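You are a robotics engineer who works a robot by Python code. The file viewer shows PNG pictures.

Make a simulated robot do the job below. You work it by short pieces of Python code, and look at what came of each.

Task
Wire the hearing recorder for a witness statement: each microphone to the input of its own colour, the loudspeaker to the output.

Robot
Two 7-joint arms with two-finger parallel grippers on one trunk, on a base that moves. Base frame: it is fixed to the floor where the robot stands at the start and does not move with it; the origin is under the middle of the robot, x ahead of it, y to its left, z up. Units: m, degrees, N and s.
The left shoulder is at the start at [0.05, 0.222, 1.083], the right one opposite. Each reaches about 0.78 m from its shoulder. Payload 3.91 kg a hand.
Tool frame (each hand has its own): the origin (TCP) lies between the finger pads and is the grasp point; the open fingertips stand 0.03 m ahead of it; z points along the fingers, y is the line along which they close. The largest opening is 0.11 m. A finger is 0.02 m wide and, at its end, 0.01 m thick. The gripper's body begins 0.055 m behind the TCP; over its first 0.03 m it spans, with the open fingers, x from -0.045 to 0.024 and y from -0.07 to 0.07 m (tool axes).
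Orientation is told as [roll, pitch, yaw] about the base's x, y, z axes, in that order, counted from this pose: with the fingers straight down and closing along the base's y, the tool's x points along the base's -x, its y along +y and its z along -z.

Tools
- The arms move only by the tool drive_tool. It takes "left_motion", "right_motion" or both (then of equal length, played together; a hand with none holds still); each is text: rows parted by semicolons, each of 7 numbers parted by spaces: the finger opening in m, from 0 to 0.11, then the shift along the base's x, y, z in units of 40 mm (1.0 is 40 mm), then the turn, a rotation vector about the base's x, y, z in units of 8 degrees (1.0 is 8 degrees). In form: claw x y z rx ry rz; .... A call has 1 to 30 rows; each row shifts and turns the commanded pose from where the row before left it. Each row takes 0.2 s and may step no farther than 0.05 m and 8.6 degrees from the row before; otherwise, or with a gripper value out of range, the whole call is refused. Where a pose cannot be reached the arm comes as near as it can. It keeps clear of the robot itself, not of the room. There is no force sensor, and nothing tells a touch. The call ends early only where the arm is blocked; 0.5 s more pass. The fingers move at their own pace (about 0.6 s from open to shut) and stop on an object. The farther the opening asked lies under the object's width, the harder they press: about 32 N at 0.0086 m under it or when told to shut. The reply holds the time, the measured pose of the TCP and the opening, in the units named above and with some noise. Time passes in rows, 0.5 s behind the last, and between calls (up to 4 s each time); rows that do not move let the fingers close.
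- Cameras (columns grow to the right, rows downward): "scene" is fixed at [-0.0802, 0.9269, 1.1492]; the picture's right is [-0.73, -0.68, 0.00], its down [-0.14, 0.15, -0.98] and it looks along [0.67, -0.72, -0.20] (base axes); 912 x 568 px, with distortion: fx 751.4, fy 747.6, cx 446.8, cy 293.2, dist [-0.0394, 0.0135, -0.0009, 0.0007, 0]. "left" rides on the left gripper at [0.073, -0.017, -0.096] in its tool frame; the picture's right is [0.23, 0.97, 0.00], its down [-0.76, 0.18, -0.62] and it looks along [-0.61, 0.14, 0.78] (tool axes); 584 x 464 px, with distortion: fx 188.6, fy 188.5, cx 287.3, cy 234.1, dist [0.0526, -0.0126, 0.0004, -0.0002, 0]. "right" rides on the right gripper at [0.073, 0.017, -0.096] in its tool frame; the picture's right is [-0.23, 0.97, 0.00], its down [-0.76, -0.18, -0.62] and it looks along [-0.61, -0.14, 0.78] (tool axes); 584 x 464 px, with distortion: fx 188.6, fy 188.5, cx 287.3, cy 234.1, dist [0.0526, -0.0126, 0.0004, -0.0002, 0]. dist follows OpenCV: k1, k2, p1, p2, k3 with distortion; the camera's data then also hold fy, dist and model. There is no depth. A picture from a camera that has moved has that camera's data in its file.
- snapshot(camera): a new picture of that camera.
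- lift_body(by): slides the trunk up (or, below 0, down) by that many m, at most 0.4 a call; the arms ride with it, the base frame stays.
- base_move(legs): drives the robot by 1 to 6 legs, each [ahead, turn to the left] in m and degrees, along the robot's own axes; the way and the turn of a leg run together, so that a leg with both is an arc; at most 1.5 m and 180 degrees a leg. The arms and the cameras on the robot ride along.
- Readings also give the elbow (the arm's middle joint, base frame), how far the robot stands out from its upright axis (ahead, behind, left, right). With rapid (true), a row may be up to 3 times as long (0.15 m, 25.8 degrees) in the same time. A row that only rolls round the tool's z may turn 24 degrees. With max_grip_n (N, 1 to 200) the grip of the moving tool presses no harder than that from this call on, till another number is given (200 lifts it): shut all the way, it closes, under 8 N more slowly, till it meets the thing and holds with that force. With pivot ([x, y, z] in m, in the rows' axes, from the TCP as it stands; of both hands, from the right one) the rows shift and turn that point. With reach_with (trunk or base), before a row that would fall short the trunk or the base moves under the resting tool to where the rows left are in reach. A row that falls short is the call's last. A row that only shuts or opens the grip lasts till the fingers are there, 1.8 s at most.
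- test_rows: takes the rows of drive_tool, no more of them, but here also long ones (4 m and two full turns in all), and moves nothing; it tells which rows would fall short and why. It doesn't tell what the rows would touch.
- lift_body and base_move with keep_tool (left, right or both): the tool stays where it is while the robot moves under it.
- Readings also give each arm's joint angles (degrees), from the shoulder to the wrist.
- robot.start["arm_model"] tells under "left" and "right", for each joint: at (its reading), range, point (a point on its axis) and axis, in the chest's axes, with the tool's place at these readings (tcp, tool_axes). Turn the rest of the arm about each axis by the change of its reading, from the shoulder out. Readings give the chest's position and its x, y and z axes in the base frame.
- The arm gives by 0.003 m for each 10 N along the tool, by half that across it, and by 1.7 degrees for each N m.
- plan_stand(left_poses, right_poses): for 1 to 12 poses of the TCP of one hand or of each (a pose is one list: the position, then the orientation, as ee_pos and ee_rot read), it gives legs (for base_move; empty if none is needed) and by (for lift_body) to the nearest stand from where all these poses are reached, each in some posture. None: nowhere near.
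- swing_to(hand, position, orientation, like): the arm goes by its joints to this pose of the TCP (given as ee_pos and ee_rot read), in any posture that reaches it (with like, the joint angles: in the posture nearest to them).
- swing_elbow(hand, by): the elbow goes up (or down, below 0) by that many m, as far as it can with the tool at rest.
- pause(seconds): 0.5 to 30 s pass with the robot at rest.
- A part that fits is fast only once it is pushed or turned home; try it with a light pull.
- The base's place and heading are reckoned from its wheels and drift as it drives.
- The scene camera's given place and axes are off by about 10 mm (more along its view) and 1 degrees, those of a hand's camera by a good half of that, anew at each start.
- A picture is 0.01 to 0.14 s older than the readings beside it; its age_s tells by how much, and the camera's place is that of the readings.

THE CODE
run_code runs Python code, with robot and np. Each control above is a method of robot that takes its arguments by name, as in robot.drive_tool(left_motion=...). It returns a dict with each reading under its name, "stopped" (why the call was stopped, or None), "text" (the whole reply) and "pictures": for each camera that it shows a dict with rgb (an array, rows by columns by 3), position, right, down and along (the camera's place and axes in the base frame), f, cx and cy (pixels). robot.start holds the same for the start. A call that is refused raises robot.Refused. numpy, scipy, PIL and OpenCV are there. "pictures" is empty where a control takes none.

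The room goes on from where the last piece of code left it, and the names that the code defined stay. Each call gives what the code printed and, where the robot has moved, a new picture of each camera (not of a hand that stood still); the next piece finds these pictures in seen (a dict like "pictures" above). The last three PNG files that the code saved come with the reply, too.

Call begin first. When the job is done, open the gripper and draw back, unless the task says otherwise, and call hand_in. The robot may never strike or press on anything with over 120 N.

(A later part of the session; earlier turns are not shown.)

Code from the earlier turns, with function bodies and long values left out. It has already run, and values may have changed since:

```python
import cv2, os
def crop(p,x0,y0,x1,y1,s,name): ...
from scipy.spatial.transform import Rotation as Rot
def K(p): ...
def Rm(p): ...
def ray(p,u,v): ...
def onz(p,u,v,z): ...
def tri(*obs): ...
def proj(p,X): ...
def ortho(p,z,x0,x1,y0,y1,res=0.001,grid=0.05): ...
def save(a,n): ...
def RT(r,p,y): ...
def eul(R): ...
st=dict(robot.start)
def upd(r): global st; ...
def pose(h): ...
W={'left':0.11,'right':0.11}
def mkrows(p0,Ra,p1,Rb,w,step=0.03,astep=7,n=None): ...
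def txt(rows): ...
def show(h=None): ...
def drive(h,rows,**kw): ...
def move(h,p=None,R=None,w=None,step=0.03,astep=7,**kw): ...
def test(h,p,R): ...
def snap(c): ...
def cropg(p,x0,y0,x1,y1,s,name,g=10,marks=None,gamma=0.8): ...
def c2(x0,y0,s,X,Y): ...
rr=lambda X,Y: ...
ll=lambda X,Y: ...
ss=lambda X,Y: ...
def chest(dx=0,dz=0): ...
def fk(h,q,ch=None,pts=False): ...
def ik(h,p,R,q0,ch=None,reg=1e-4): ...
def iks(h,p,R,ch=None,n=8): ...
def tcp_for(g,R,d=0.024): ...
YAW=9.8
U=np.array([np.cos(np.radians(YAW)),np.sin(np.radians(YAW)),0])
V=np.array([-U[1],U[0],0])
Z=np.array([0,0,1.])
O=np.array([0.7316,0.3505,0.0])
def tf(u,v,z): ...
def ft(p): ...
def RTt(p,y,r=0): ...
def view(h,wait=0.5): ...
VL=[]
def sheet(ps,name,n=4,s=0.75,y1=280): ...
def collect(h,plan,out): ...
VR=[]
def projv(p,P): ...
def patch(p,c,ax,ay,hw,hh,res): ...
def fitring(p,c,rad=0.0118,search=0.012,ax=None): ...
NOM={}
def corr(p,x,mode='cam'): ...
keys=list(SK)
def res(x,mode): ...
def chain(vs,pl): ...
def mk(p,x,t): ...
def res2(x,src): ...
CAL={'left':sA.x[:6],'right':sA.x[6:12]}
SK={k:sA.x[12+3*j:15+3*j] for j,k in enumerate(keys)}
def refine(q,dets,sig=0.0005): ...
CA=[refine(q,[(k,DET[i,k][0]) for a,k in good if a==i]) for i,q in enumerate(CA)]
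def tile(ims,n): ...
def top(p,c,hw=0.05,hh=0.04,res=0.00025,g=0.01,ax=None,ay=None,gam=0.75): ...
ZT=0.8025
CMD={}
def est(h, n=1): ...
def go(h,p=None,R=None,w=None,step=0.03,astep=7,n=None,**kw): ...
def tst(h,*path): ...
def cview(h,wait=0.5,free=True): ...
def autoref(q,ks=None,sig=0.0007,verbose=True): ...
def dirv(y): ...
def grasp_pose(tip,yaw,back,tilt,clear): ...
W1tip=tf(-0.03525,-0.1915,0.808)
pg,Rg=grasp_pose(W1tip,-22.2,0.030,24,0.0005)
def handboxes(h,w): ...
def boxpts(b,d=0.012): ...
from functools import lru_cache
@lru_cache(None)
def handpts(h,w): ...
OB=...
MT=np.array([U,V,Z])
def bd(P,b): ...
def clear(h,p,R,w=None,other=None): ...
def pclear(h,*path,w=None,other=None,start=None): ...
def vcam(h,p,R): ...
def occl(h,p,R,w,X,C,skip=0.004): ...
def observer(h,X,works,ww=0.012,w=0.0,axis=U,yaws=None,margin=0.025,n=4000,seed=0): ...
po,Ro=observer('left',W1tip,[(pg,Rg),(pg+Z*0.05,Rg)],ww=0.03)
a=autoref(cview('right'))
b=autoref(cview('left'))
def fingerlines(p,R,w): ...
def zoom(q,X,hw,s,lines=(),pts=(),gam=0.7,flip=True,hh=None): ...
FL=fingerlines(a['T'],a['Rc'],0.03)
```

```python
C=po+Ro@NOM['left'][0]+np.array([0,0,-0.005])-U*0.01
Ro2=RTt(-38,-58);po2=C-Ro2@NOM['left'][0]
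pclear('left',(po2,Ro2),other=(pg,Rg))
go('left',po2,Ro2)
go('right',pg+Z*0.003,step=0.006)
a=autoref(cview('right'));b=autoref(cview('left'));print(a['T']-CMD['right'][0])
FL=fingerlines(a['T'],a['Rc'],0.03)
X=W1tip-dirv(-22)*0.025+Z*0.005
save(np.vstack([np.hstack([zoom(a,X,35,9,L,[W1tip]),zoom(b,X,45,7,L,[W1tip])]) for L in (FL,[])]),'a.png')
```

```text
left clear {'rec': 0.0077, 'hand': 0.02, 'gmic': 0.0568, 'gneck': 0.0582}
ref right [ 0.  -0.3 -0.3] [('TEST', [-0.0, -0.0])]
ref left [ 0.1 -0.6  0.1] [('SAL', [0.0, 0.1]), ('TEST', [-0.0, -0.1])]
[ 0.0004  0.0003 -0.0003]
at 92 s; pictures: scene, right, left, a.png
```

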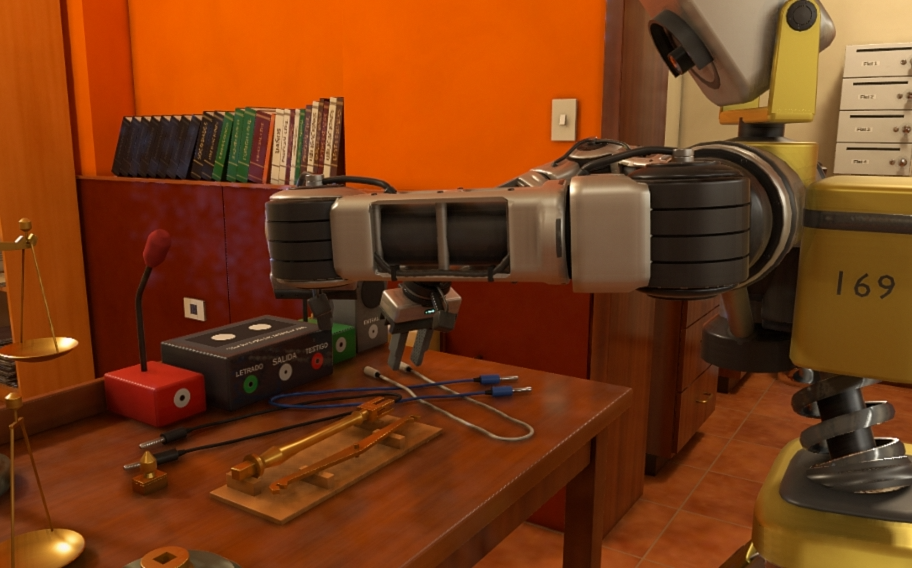

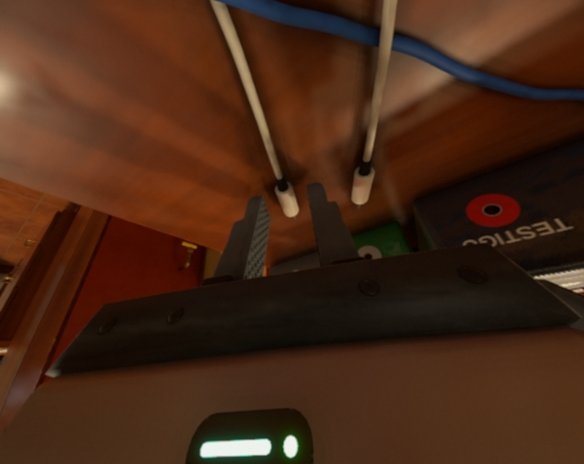

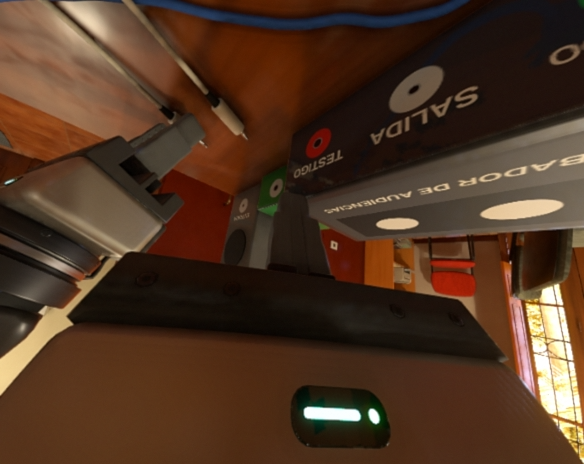

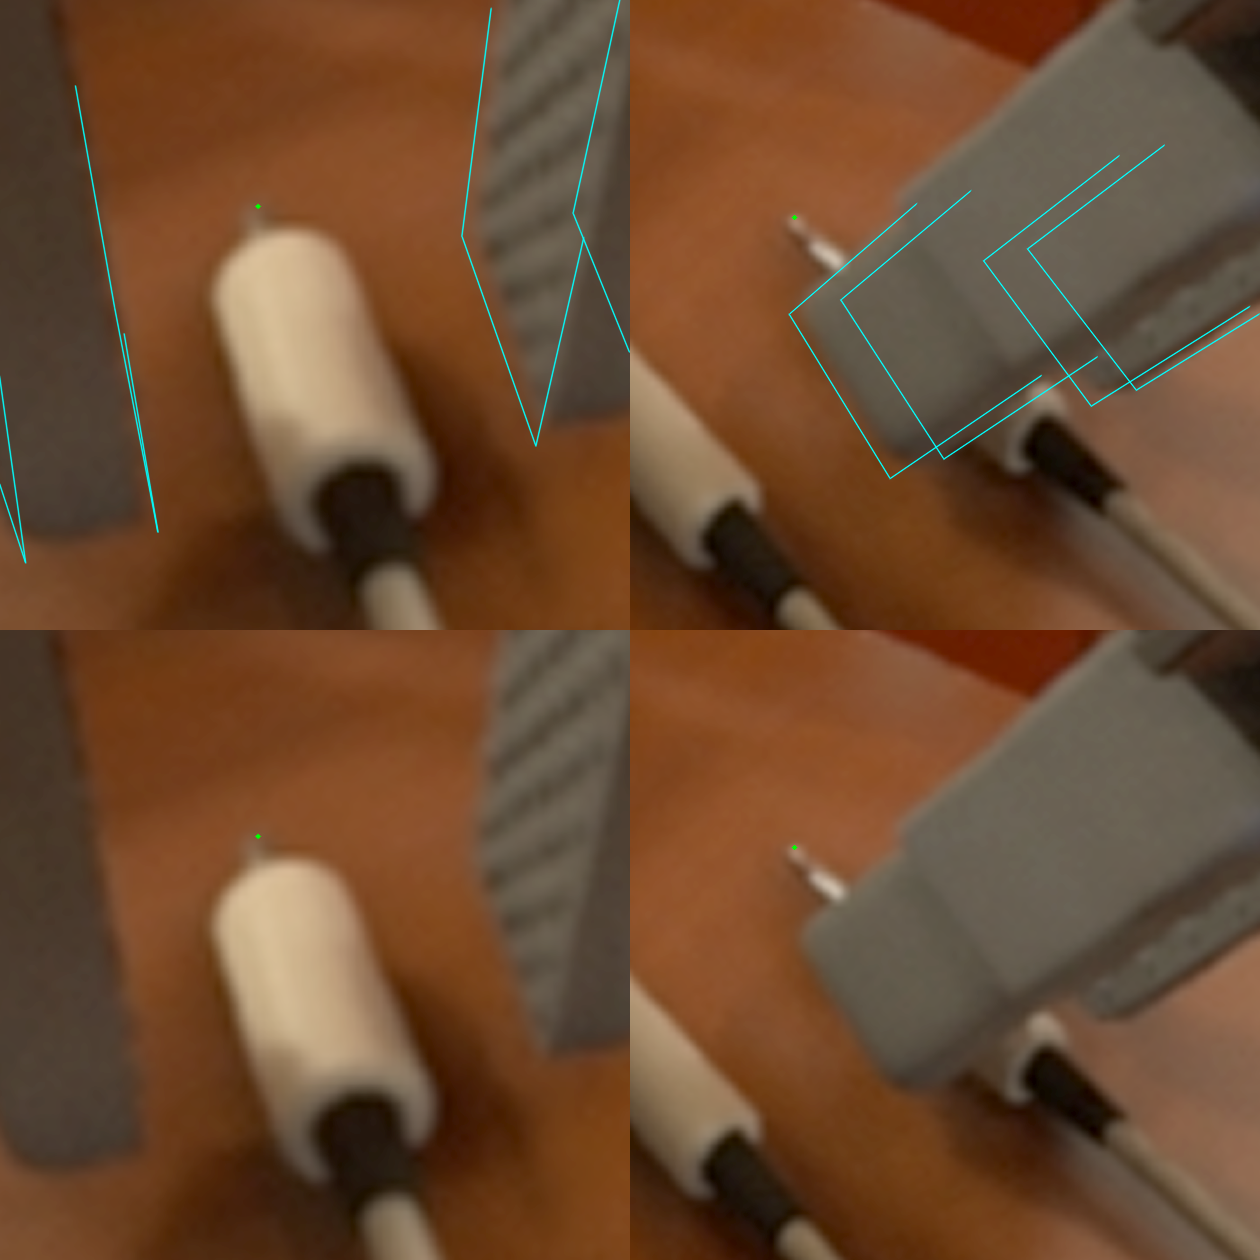

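```python
def sgo(h,p=None,R=None,w=None,lim=0.012,ign=(),**kw):
    p=CMD[h][0] if p is None else np.array(p);R=CMD[h][1] if R is None else R
    import io,contextlib
    with contextlib.redirect_stdout(io.StringIO()):
        c0=clear(h,*CMD[h],w if w is not None else W[h]);b=pclear(h,(p,R),w=w)
    bad={k:round(float(v),4) for k,v in b.items() if v<lim and k not in ign and v<c0[k]-0.0005}
    if bad: raise RuntimeError('too close %s %s'%(h,bad))
    return go(h,p,R,w,**kw)
def grip(h,w,rows=1,**kw):
    W[h]=w;return drive(h,[[w,0,0,0,0,0,0]]*rows,**kw)
sgo('left',CMD['left'][0]+Z*0.012)
grip('right',0.02)
go('right',pg-Z*0.0003,step=0.002)
grip('right',0.013);grip('right',0.0,2);print(st['right_width'])
a0=autoref(cview('right'));b0=autoref(cview('left'))
go('right',pg+Z*0.02,step=0.007)
a=autoref(cview('right'));b=autoref(cview('left'));print(st['right_width'])
tipT=a0['Rc'].T@(W1tip-a0['T']);axT=a0['Rc'].T@dirv(-22.2);print(tipT,axT)
def pl(q,tipT,axT,L=0.05): t=q['T']+q['Rc']@tipT;return t,[np.array([t,t-q['Rc']@axT*L])]
t0,l0=pl(a0,tipT,axT);t1,l1=pl(a,tipT,axT)
save(np.vstack([np.hstack([zoom(x,t-dirv(-22)*0.025,35,9,l,[t]),zoom(y,t-dirv(-22)*0.025,45,7,l,[t])]) for x,y,t,l in ((a0,b0,t0,l0),(a,b,t1,l1))]),'a.png')
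```

```text
0.0107
ref right [ 0.1 -0.3 -0.3] [('TEST', [-0.0, -0.0])]
ref left [ 0.2 -1.  -0.1] [('SAL', [0.0, 0.1]), ('TEST', [-0.0, -0.1])]
ref right [ 0.3 -0.7  0. ] [('TEST', [0.0, 0.1]), ('gmic', [-0.1, -0.2])]
ref left [ 0.2 -1.  -0.1] [('SAL', [0.0, 0.1]), ('TEST', [-0.0, -0.1])]
0.0107
[-0.0281  0.0004  0.0404] [-0.9147 -0.0002  0.4042]
at 99 s; pictures: scene, right, left, a.png
```

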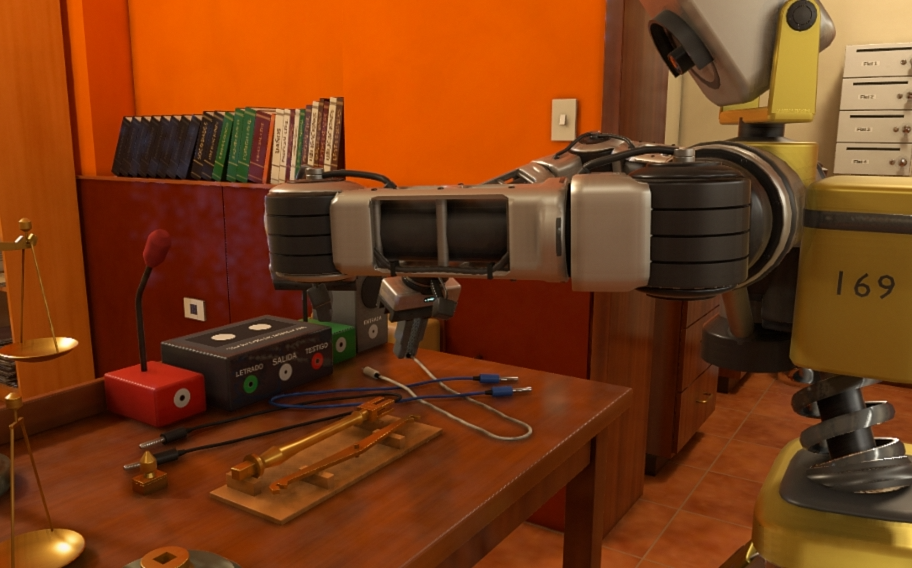

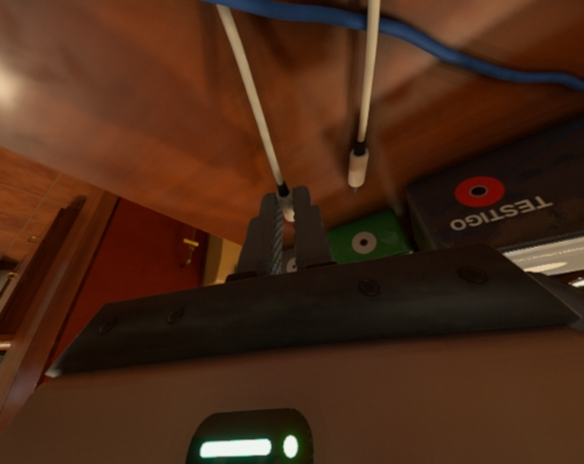

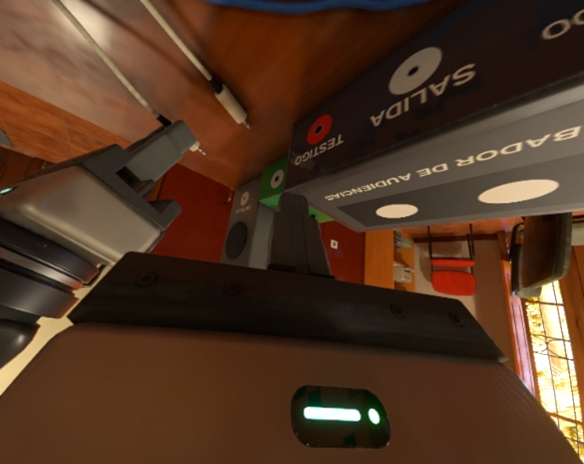

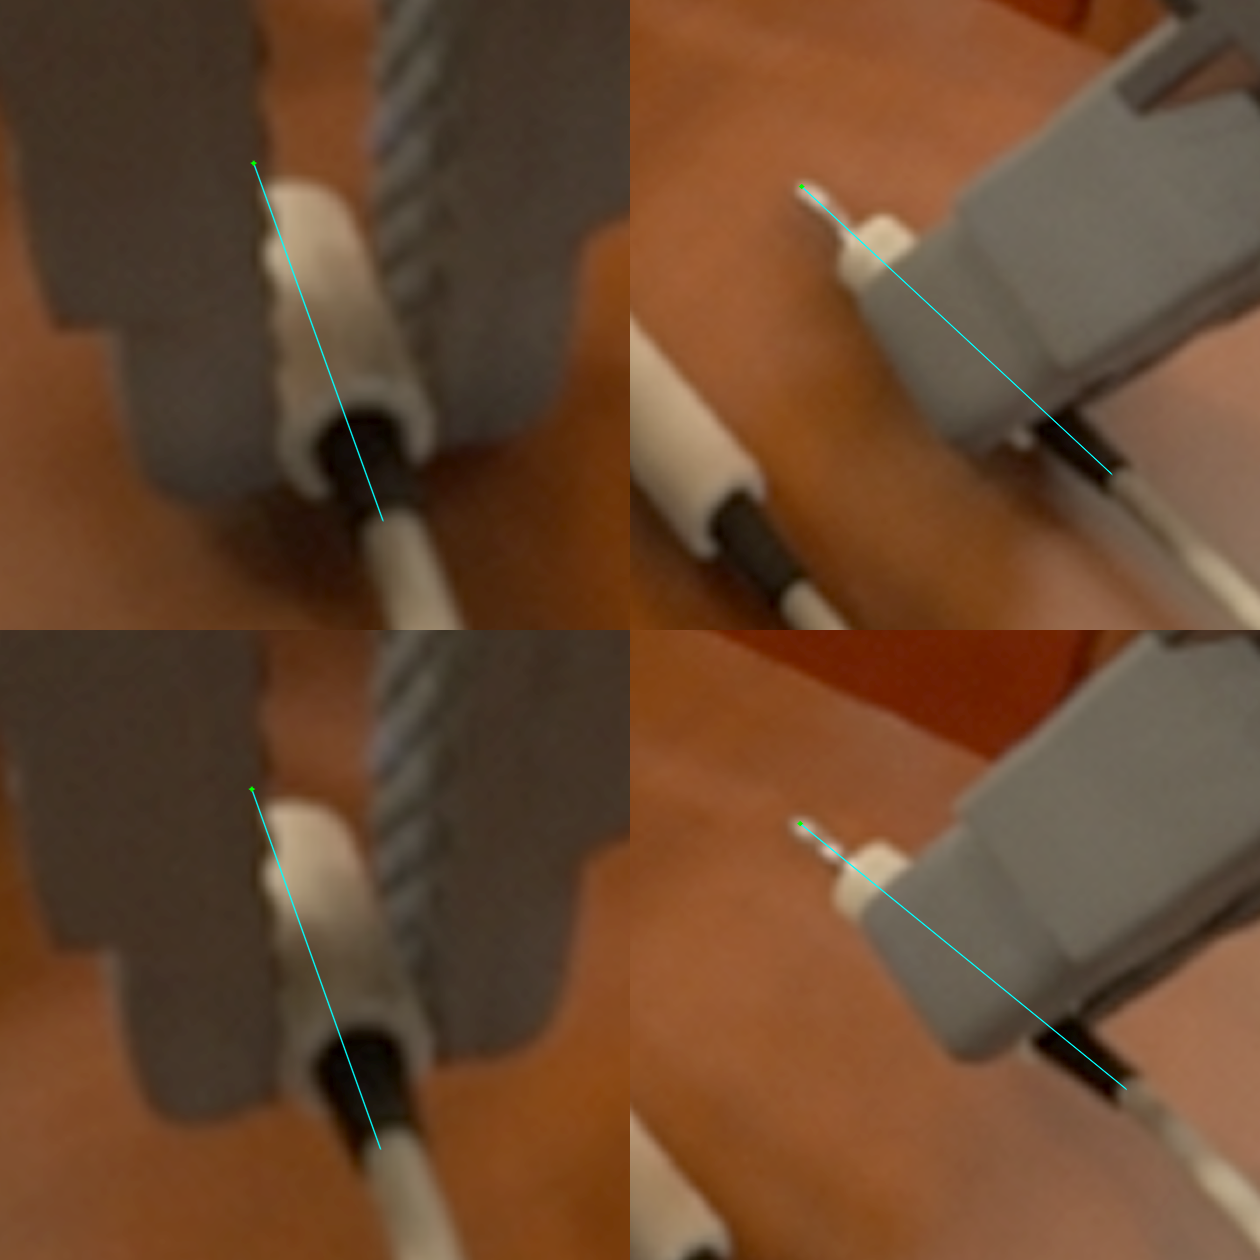

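```python
def basis(ax):
    e1=np.cross(Z,ax);e1/=np.linalg.norm(e1);return e1,np.cross(ax,e1)
def circ(c,ax,r,n=40):
    e1,e2=basis(ax);t=np.linspace(0,2*np.pi,n);return c+r*(np.outer(np.cos(t),e1)+np.outer(np.sin(t),e2))
def cyl(q,c0,c1,r0,r1,ends=(0,1)):
    ax=(c0-c1)/np.linalg.norm(c0-c1);v=q['position']-c0;v=v-ax*(v@ax);d=np.linalg.norm(v);v/=d;n=np.cross(ax,v);L=[]
    for s_ in(1,-1):
        f=lambda r:r*(s_*n*np.sqrt(1-(r/d)**2)+v*r/d)
        L.append(np.array([c0+f(r0),c1+f(r1)]))
    if 0 in ends:L.append(circ(c0,ax,r0))
    if 1 in ends:L.append(circ(c1,ax,r1))
    return L
DW=dict(lp=0.014,rp=0.00175,lb=0.028,rb=0.006,lt=0.009,r0=0.0036,r1=0.0025)
def outline(q,tip,ax,D):
    a=tip-ax*D['lp'];b=a-ax*D['lb'];c=b-ax*D['lt']
    return cyl(q,tip,a,D['rp'],D['rp'],())+cyl(q,a,b,D['rb'],D['rb'])+cyl(q,b,c,D['r0'],D['r1'])
W2tip=tf(-0.01275,-0.142,0.8083);ax=dirv(-21.1)
save(tile([zoom(q,W2tip-ax*0.025,35,6,outline(q,W2tip,ax,DW),[W2tip]) for q in (CA[3],CA[7],CA[12],CA[13],a,b)],3),'a.png')
save(tile([zoom(q,t1-ax*0.025,hw,s_,outline(q,t1,a['Rc']@axT,DW),[t1]) for q,hw,s_ in ((a,28,12),(b,42,8))],2),'b.png')
```

```text
at 99 s; pictures: a.png, b.png
```

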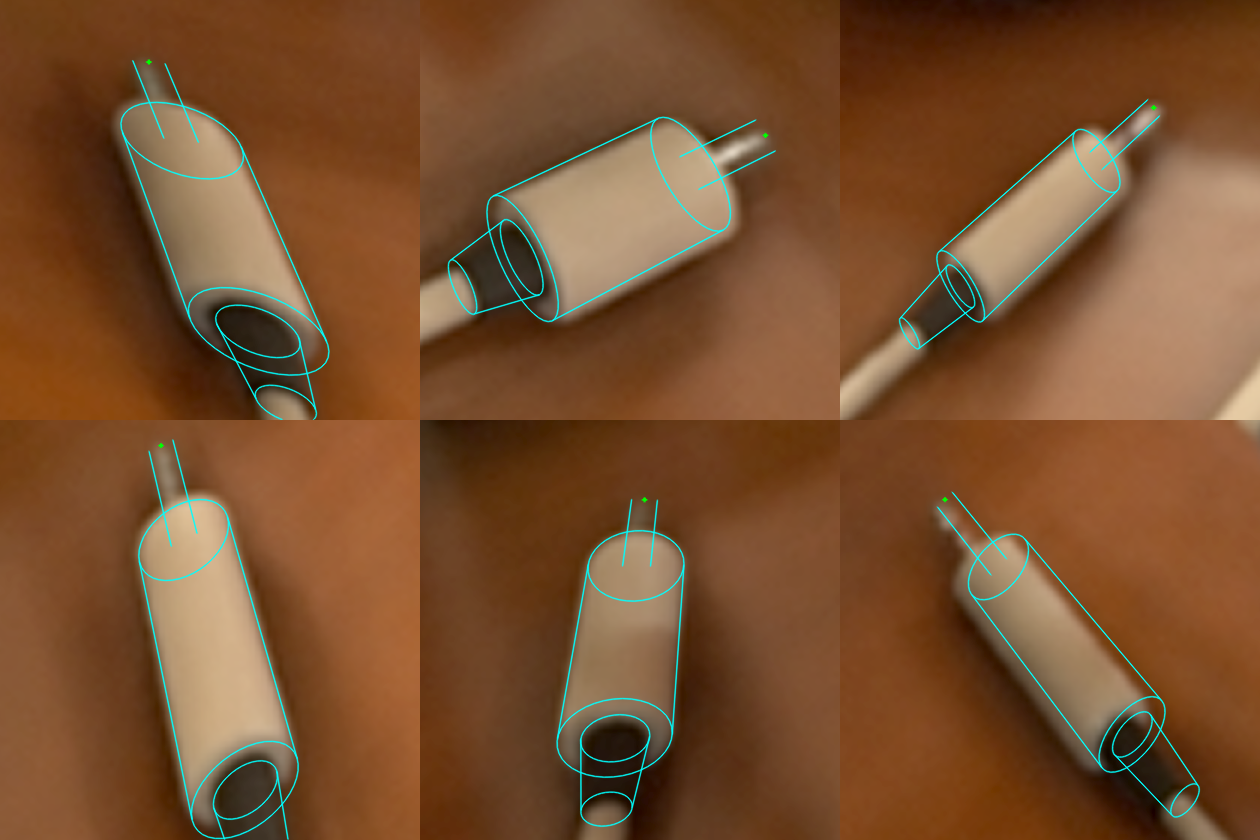

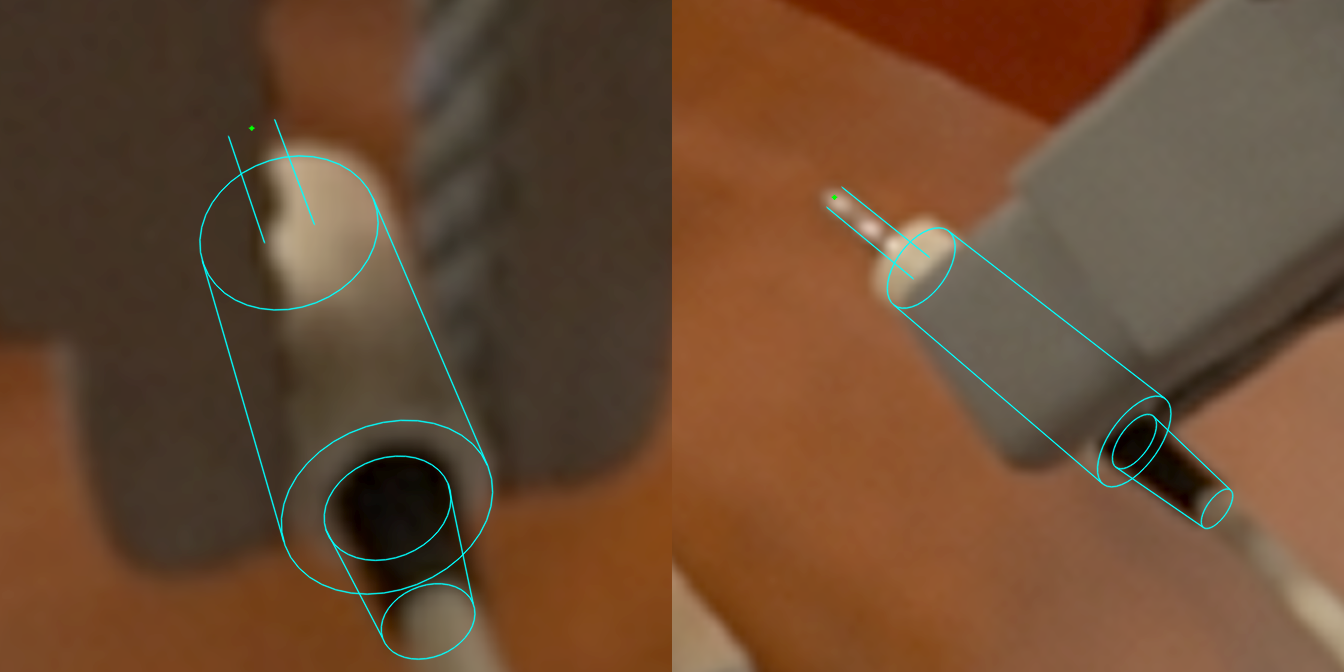

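```python
ims=[]
for k,ids in (('spk',(12,16,6)),('gmic',(12,13,7)),('rmic',(8,4,9))):
    for i in ids:
        c=SK[k].copy();c[2]=ZT
        ims.append(top(CA[i],c,0.055,0.02,0.00025,gam=0.55))
for k,ids in (('gmic',(12,16,7)),('rmic',(8,4,9))):
    for i in ids:
        c=SK[k].copy();c[2]=0.8525
        ims.append(top(CA[i],c,0.055,0.02,0.00025,gam=0.55))
save(tile(ims,3),'a.png')
save(tile([top(CA[i],SK['spk']+Z*0.04,0.06,0.08,0.0004,ay=-Z,gam=0.55) for i in (0,6,10,11,18,9,5,16)],4),'b.png')
```

```text
at 99 s; pictures: a.png, b.png
```

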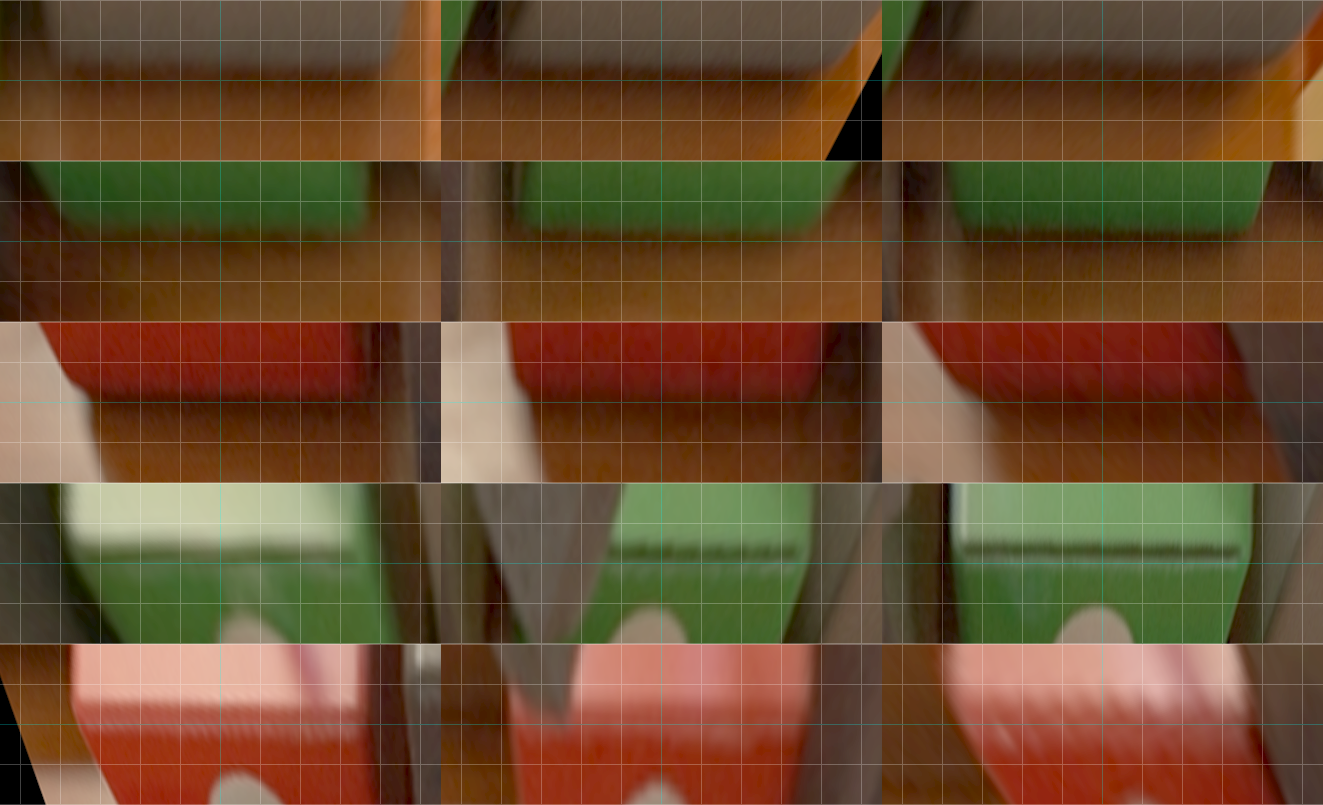

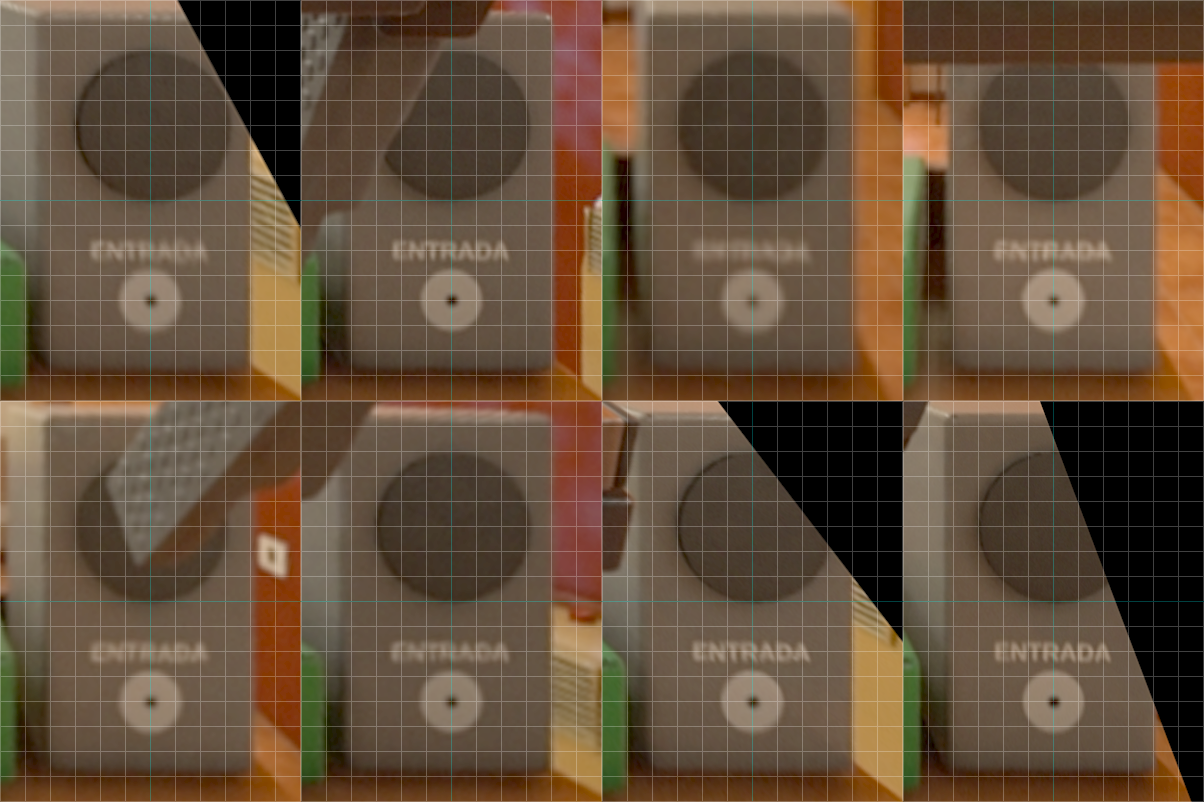

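```python
AX=dirv(-0.7)
OB['spk']=((0.049,-0.29,0.8),(0.135,-0.206,0.95))
tipT=tipT+np.array([0,-0.0006,0])+axT*0.0005+a['Rc'].T@Z*0.0004
print(tipT)
def ins_pose(k,d,tipT,R): return SK[k]+AX*d-R@tipT
Ri=RTt(-24,-0.7)
W['right']=0.0
works=[(ins_pose('spk',d,tipT,Ri),Ri) for d in(-0.004,-0.03,0.014)]
print(clear('right',*works[2],0.012))
for sd in range(3):
    po,Ro=observer('left',SK['spk']-AX*0.004,works,seed=sd,margin=0.022)
    tst('left',(CMD['left'][0]+Z*0.02,CMD['left'][1]),(po,Ro))
```

```text
[-0.0287 -0.0002  0.0402]
{'table': np.float64(0.023923395911853107), 'rec': np.float64(0.08151978863329674), 'rmic': np.float64(0.2957123951849533), 'gmic': np.float64(0.03989708086344082), 'spk': np.float64(0.006323393118814011), 'board': np.float64(0.20616798401618883), 'finial': np.float64(0.44240966260505865), 'pan': np.float64(0.4227679553973716), 'scale': np.float64(0.510448695806096), 'rneck': np.float64(0.3034819640684749), 'gneck': np.float64(0.01455974702445591), 'pan2': np.float64(0.5472969703239379), 'hand': np.float64(0.08322487287840359)}
obs left [ 0.0381 -0.081   0.9186] [  0.     -57.7049 -32.7506] px/mm 1.03 [153.0958 109.8186] [61.9207 16.7599] 0.2591473355591428
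left 5 every row is in reach
Traceback (most recent call last):
  File "code32", line 11, in <module>
    po,Ro=observer('left',SK['spk']-AX*0.004,works,seed=sd,margin=0.022)
    ^^^^^
TypeError: cannot unpack non-iterable NoneType object
at 99 s; pictures: scene
```

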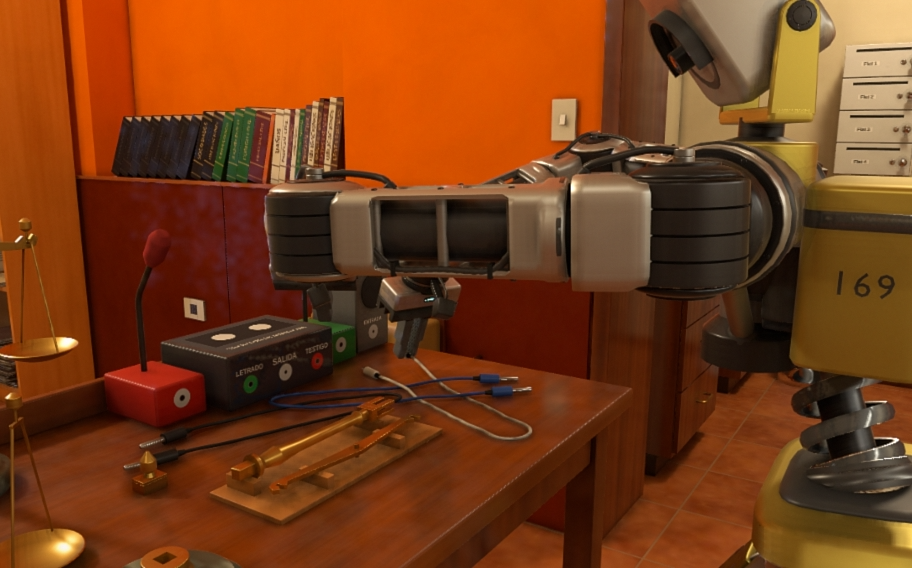

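```python
sgo('right',ins_pose('spk',-0.035,tipT,Ri),Ri,step=0.012,astep=4)
sgo('right',ins_pose('spk',-0.006,tipT,Ri),Ri,step=0.008)
po=tf(0.025,-0.085,0.915);Ro=RTt(-55,-35)
pclear('left',(CMD['left'][0]+Z*0.015,CMD['left'][1]),(po,Ro),other=works[2])
sgo('left',CMD['left'][0]+Z*0.015);sgo('left',po,Ro,step=0.015)
def look(h,k,tipT,axT,D,name='a.png',hw=(28,28),s_=12,ks=None):
    o='left' if h=='right' else 'right'
    a=autoref(cview(h),ks);b=autoref(cview(o,0.5),ks)
    t=a['T']+a.get('d',0)+a['Rc']@tipT;ax=a['Rc']@axT
    print('tip-socket (ax,lat,z) mm',np.round(np.array([AX,np.cross(Z,AX),Z])@(t-SK[k])*1e3,1),'axis yaw/pitch',np.round(np.degrees([np.arcsin(ax@np.cross(Z,AX)),np.arcsin(ax[2])]),1),'w',st[h+'_width'])
    ring=[circ(SK[k],AX,0.0118),np.array([SK[k],SK[k]-AX*0.03])]
    X=SK[k]-AX*0.015
    save(np.vstack([np.hstack([zoom(q,X,w_,int(336/w_),(outline(q,t,ax,D)+ring) if L else [],[t,SK[k]] if L else []) for q,w_ in ((a,hw[0]),(b,hw[1]))]) for L in(1,0)]),name)
    return a,b,t
a,b,t=look('right','spk',tipT,axT,DW)
```

```text
left clear {'rec': 0.0186, 'gneck': 0.0262, 'gmic': 0.0393, 'board': 0.0455}
ref right [ 0.  -0.2 -0.2] [('gmic', [-0.0, -0.0])]
ref left [ 0.9 -0.6 -0.2] [('SAL', [-0.0, 0.1]), ('TEST', [0.0, -0.1]), ('spk', [-0.0, -0.0])]
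tip-socket (ax,lat,z) mm [-6.7 -0.6 -0.6] axis yaw/pitch [-0.3  0.3] w 0.0107
at 105 s; pictures: scene, right, left, a.png
```

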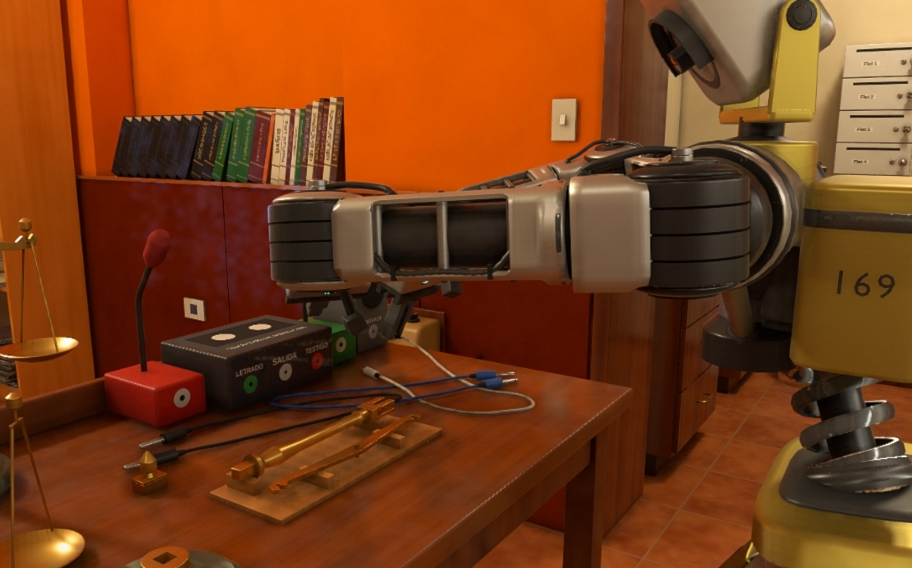

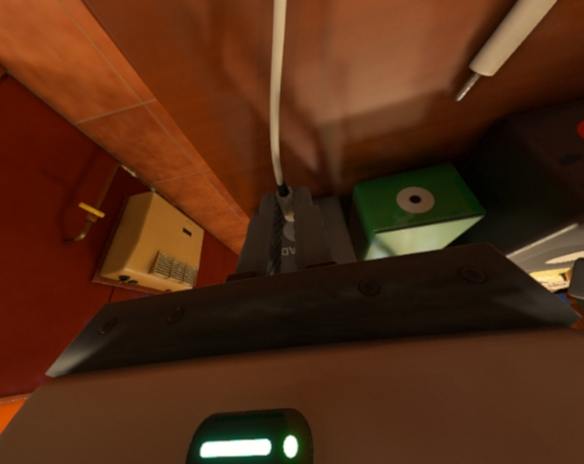

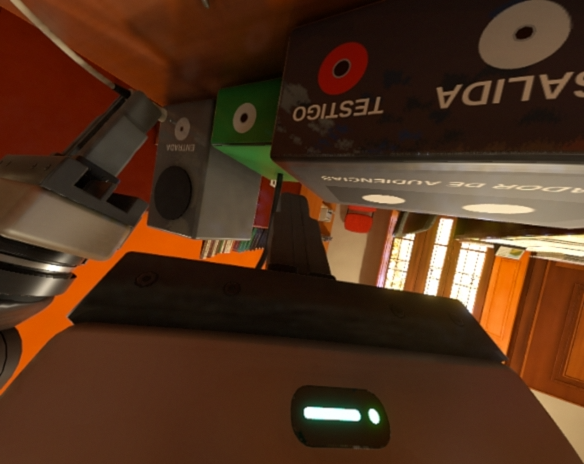

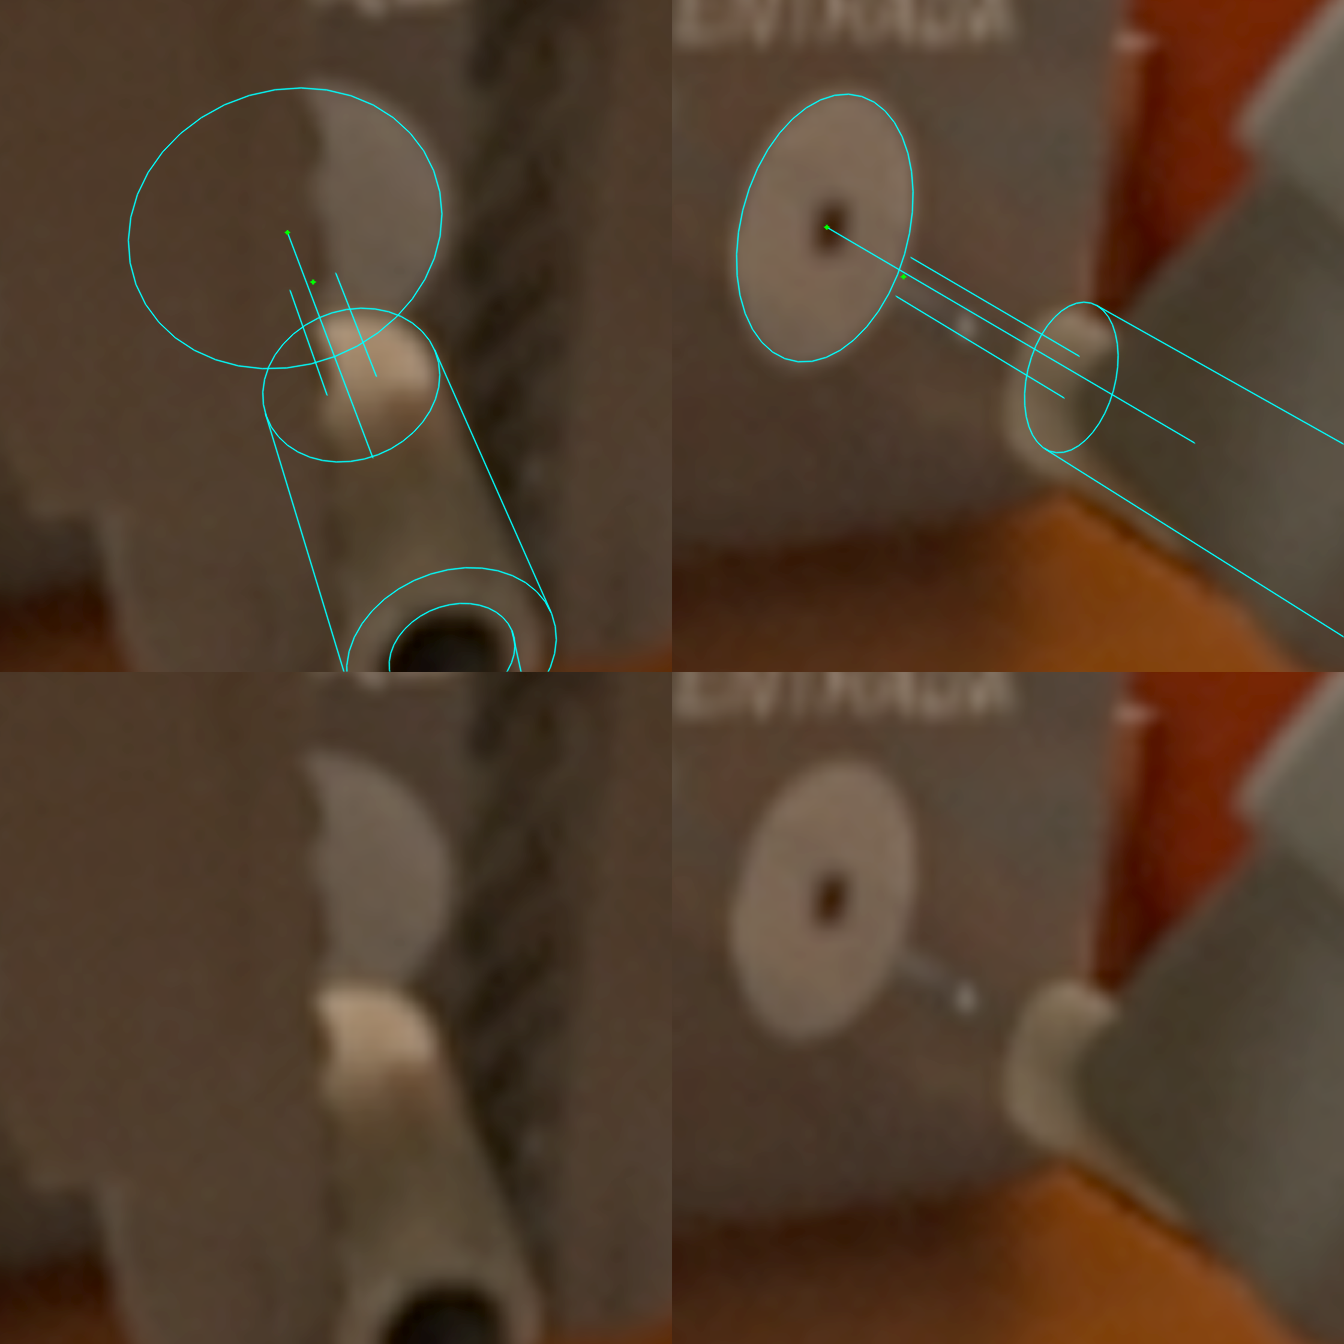

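```python
def ov(qs,t,ax,D,k=None,hw=(30,42),name='a.png',X=None,gam=0.55):
    ring=[circ(SK[k],AX,0.0118),np.array([SK[k],SK[k]-AX*0.07])] if k else []
    X=t-ax*0.022 if X is None else X
    f=lambda q,w_,L:cv2.resize(zoom(q,X,w_,int(np.ceil(336/w_)),(outline(q,t,ax,D)+ring) if L else [],[t] if L else [],gam=gam),(672,672),interpolation=cv2.INTER_AREA)
    save(np.vstack([np.hstack([f(q,w_,L) for q,w_ in zip(qs,hw)]) for L in(1,0)]),name)
ov((a,b),t,a['Rc']@axT,DW,'spk',hw=(28,48))
```

```text
at 105 s; pictures: a.png
```

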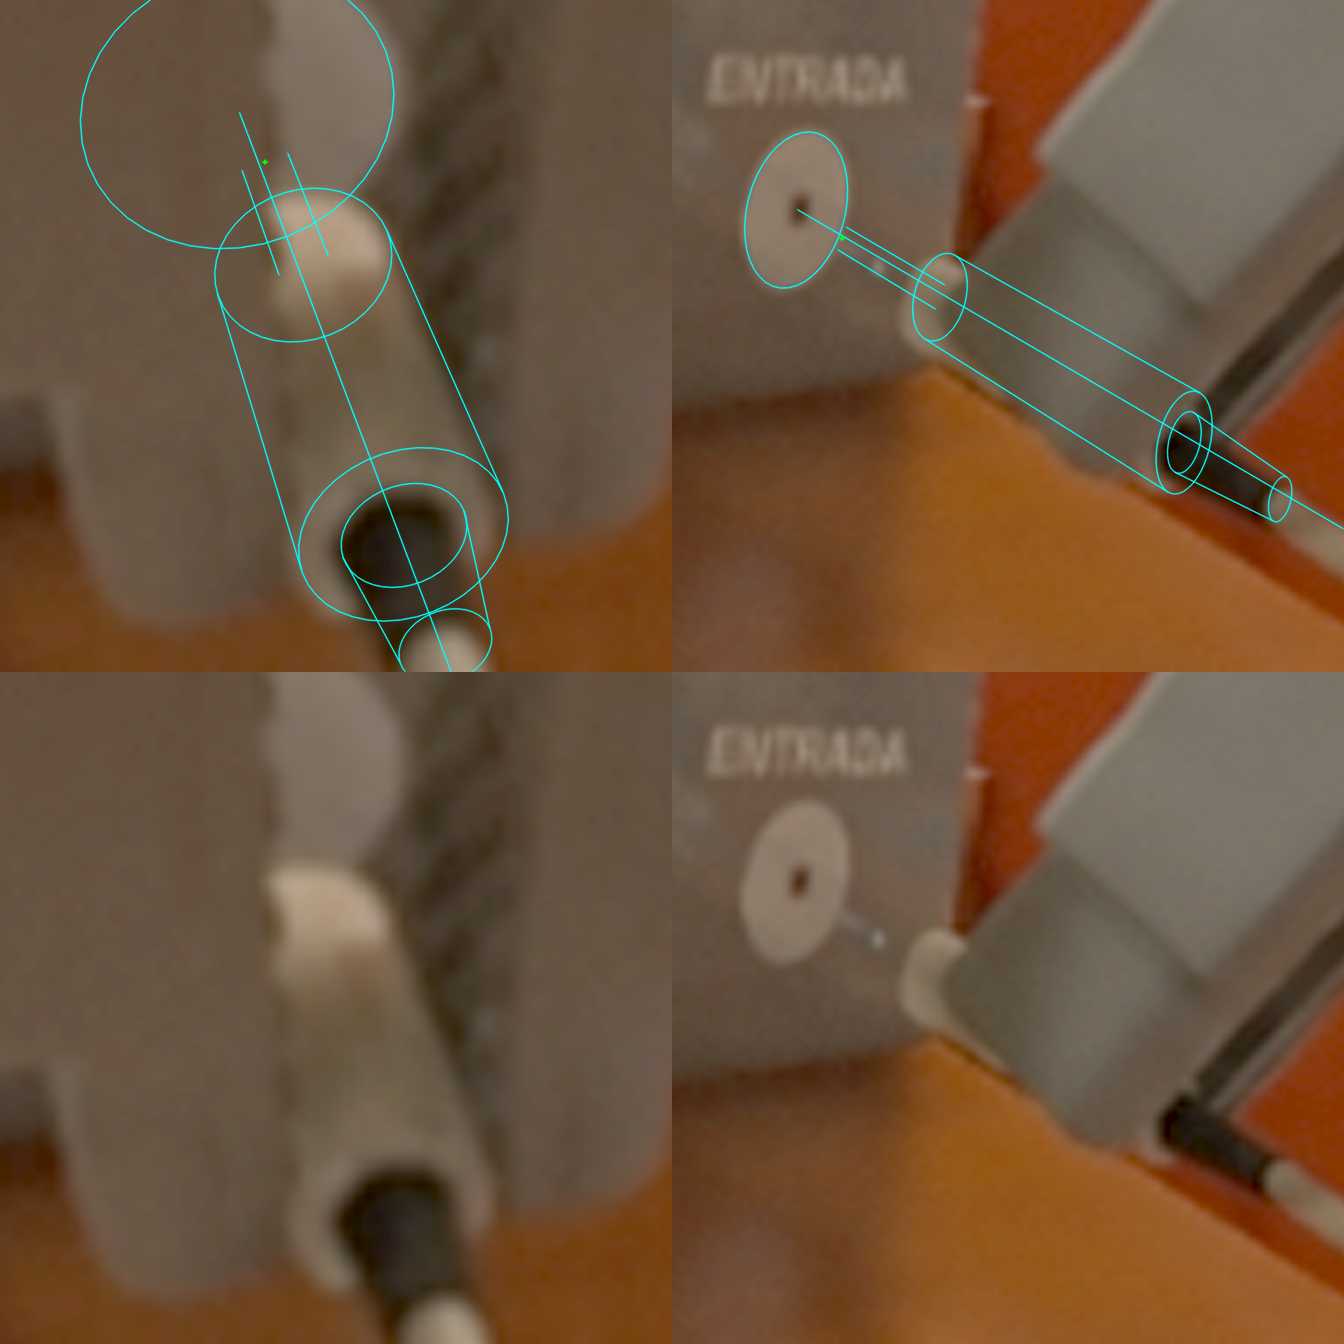

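```python
def raw(q,x0=255,y0=170,w=70,h=70,s=8,gam=0.6):
    z=cv2.resize(q['rgb'][y0:y0+h,x0:x0+w],None,fx=s,fy=s,interpolation=cv2.INTER_CUBIC)[::-1,::-1];z=np.ascontiguousarray((255*(z/255.)**gam).astype(np.uint8));o=z.copy()
    for i in range(0,w*s,10*s): cv2.line(o,(i,0),(i,h*s),(0,255,255),1)
    for i in range(0,h*s,10*s): cv2.line(o,(0,i),(w*s,i),(0,255,255),1)
    return cv2.addWeighted(z,0.8,o,0.2,0)
save(np.hstack([raw(a0),raw(a)]),'a.png')
for q in(a0,a): print(q['Rc'].T@(q['position']-q['T']-q.get('d',0)),projv(q,q['T']+q.get('d',0)+q['Rc']@tipT))
```

```text
[ 0.0638  0.0164 -0.0929] [294.4264 224.0032]
[ 0.0638  0.0164 -0.0929] [294.4107 223.9964]
at 105 s; pictures: a.png
```

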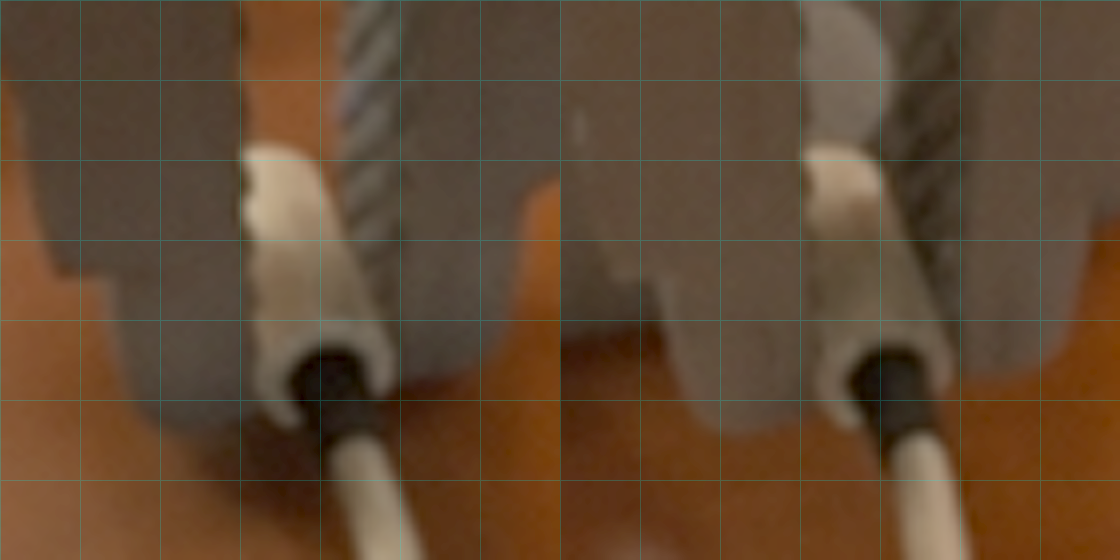

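```python
LAT=np.cross(Z,AX)
tipT=np.array([-0.0281,0.0004,0.0404])
def rect(q,k,plane,d0=-0.06,d1=0.008,hw=0.016,res=0.00006,gam=0.55,rs=(0.00175,0.006),cont=True):
    c=SK[k]+AX*(d0+d1)/2;L=(d1-d0)/2
    v=q['position']-SK[k];n=np.cross(AX,v);n/=np.linalg.norm(n)
    if (n[2]>0 and plane=='side') or (plane!='side' and n@LAT>0): n=-n
    z=patch(q,c,AX,n,L,hw,res).astype(np.float32);z=(z/255)**gam
    if cont: z=(z-np.percentile(z,0.3))/(np.percentile(z,99.8)-np.percentile(z,0.3))
    z=np.ascontiguousarray((255*np.clip(z,0,1)).astype(np.uint8));o=z.copy();H,Wd=z.shape[:2]
    for r in (0,)+tuple(rs)+tuple(-x for x in rs):
        y=int(round((hw+r)/res))
        for x in range(0,Wd,24): cv2.line(o,(x,y),(x+(12 if r==0 else 6),y),(0,255,255) if r==0 else (0,255,0),1)
    for dd in np.arange(-0.1,0.02,0.01):
        x=int(round((dd-d0)/res));cv2.line(o,(x,0),(x,15),(255,255,0),1);cv2.putText(o,'%d'%round(dd*1e3),(x+2,14),0,0.4,(255,255,0),1)
    cv2.putText(o,'%s: down = lat %.2f z %.2f; %.1f px/mm'%(q['h'],n@LAT,n[2],0.001/res),(5,H-8),0,0.5,(255,255,0),1)
    return o
def avgview(h,n=3,free=True):
    q=cview(h,free=free);ims=[q['rgb'].astype(np.float32)]+[robot.snapshot(camera=h)['pictures'][h]['rgb'].astype(np.float32) for i in range(n-1)]
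    q['rgb']=np.clip(np.mean(ims,0)+0.5,0,255).astype(np.uint8);return q
def look2(h,k,tipT,rs=(0.00175,0.006),free=True,name='a.png',sig=0.0007,**kw):
    o='left' if h=='right' else 'right'
    a=autoref(avgview(h,free=free),sig=sig);b=autoref(avgview(o),sig=sig)
    t=a['T']+a.get('d',0)+a['Rc']@tipT
    print('tip-socket (ax,lat,z) mm',np.round(np.array([AX,LAT,Z])@(t-SK[k])*1e3,1),'cmd',np.round(np.array([AX,LAT,Z])@(CMD[h][0]+CMD[h][1]@tipT-SK[k])*1e3,1),'w',st[h+'_width'],'rot err',np.round(Rot.from_matrix(a['Rc']@CMD[h][1].T).as_rotvec(degrees=True),2))
    save(np.vstack([rect(a,k,'top',rs=rs,**kw),rect(b,k,'side',rs=rs,**kw)]),name);return a,b
def nudge(h,ax=0,lat=0,z=0,**kw): return go(h,CMD[h][0]+(AX*ax+LAT*lat+Z*z)*1e-3,**kw)
nudge('right',3.5,-0.2,1.6)
a,b=look2('right','spk',tipT)
```

```text
ref right [-0.1 -0.2 -0.4] [('gmic', [-0.0, -0.0])]
ref left [ 0.9 -0.6 -0.2] [('SAL', [-0.0, 0.1]), ('TEST', [-0.0, -0.1])]
tip-socket (ax,lat,z) mm [-3.5  0.4  0.7] cmd [-3.   0.4  1.2] w 0.0107 rot err [-0.11  0.07 -0.29]
at 107 s; pictures: scene, right, a.png
```

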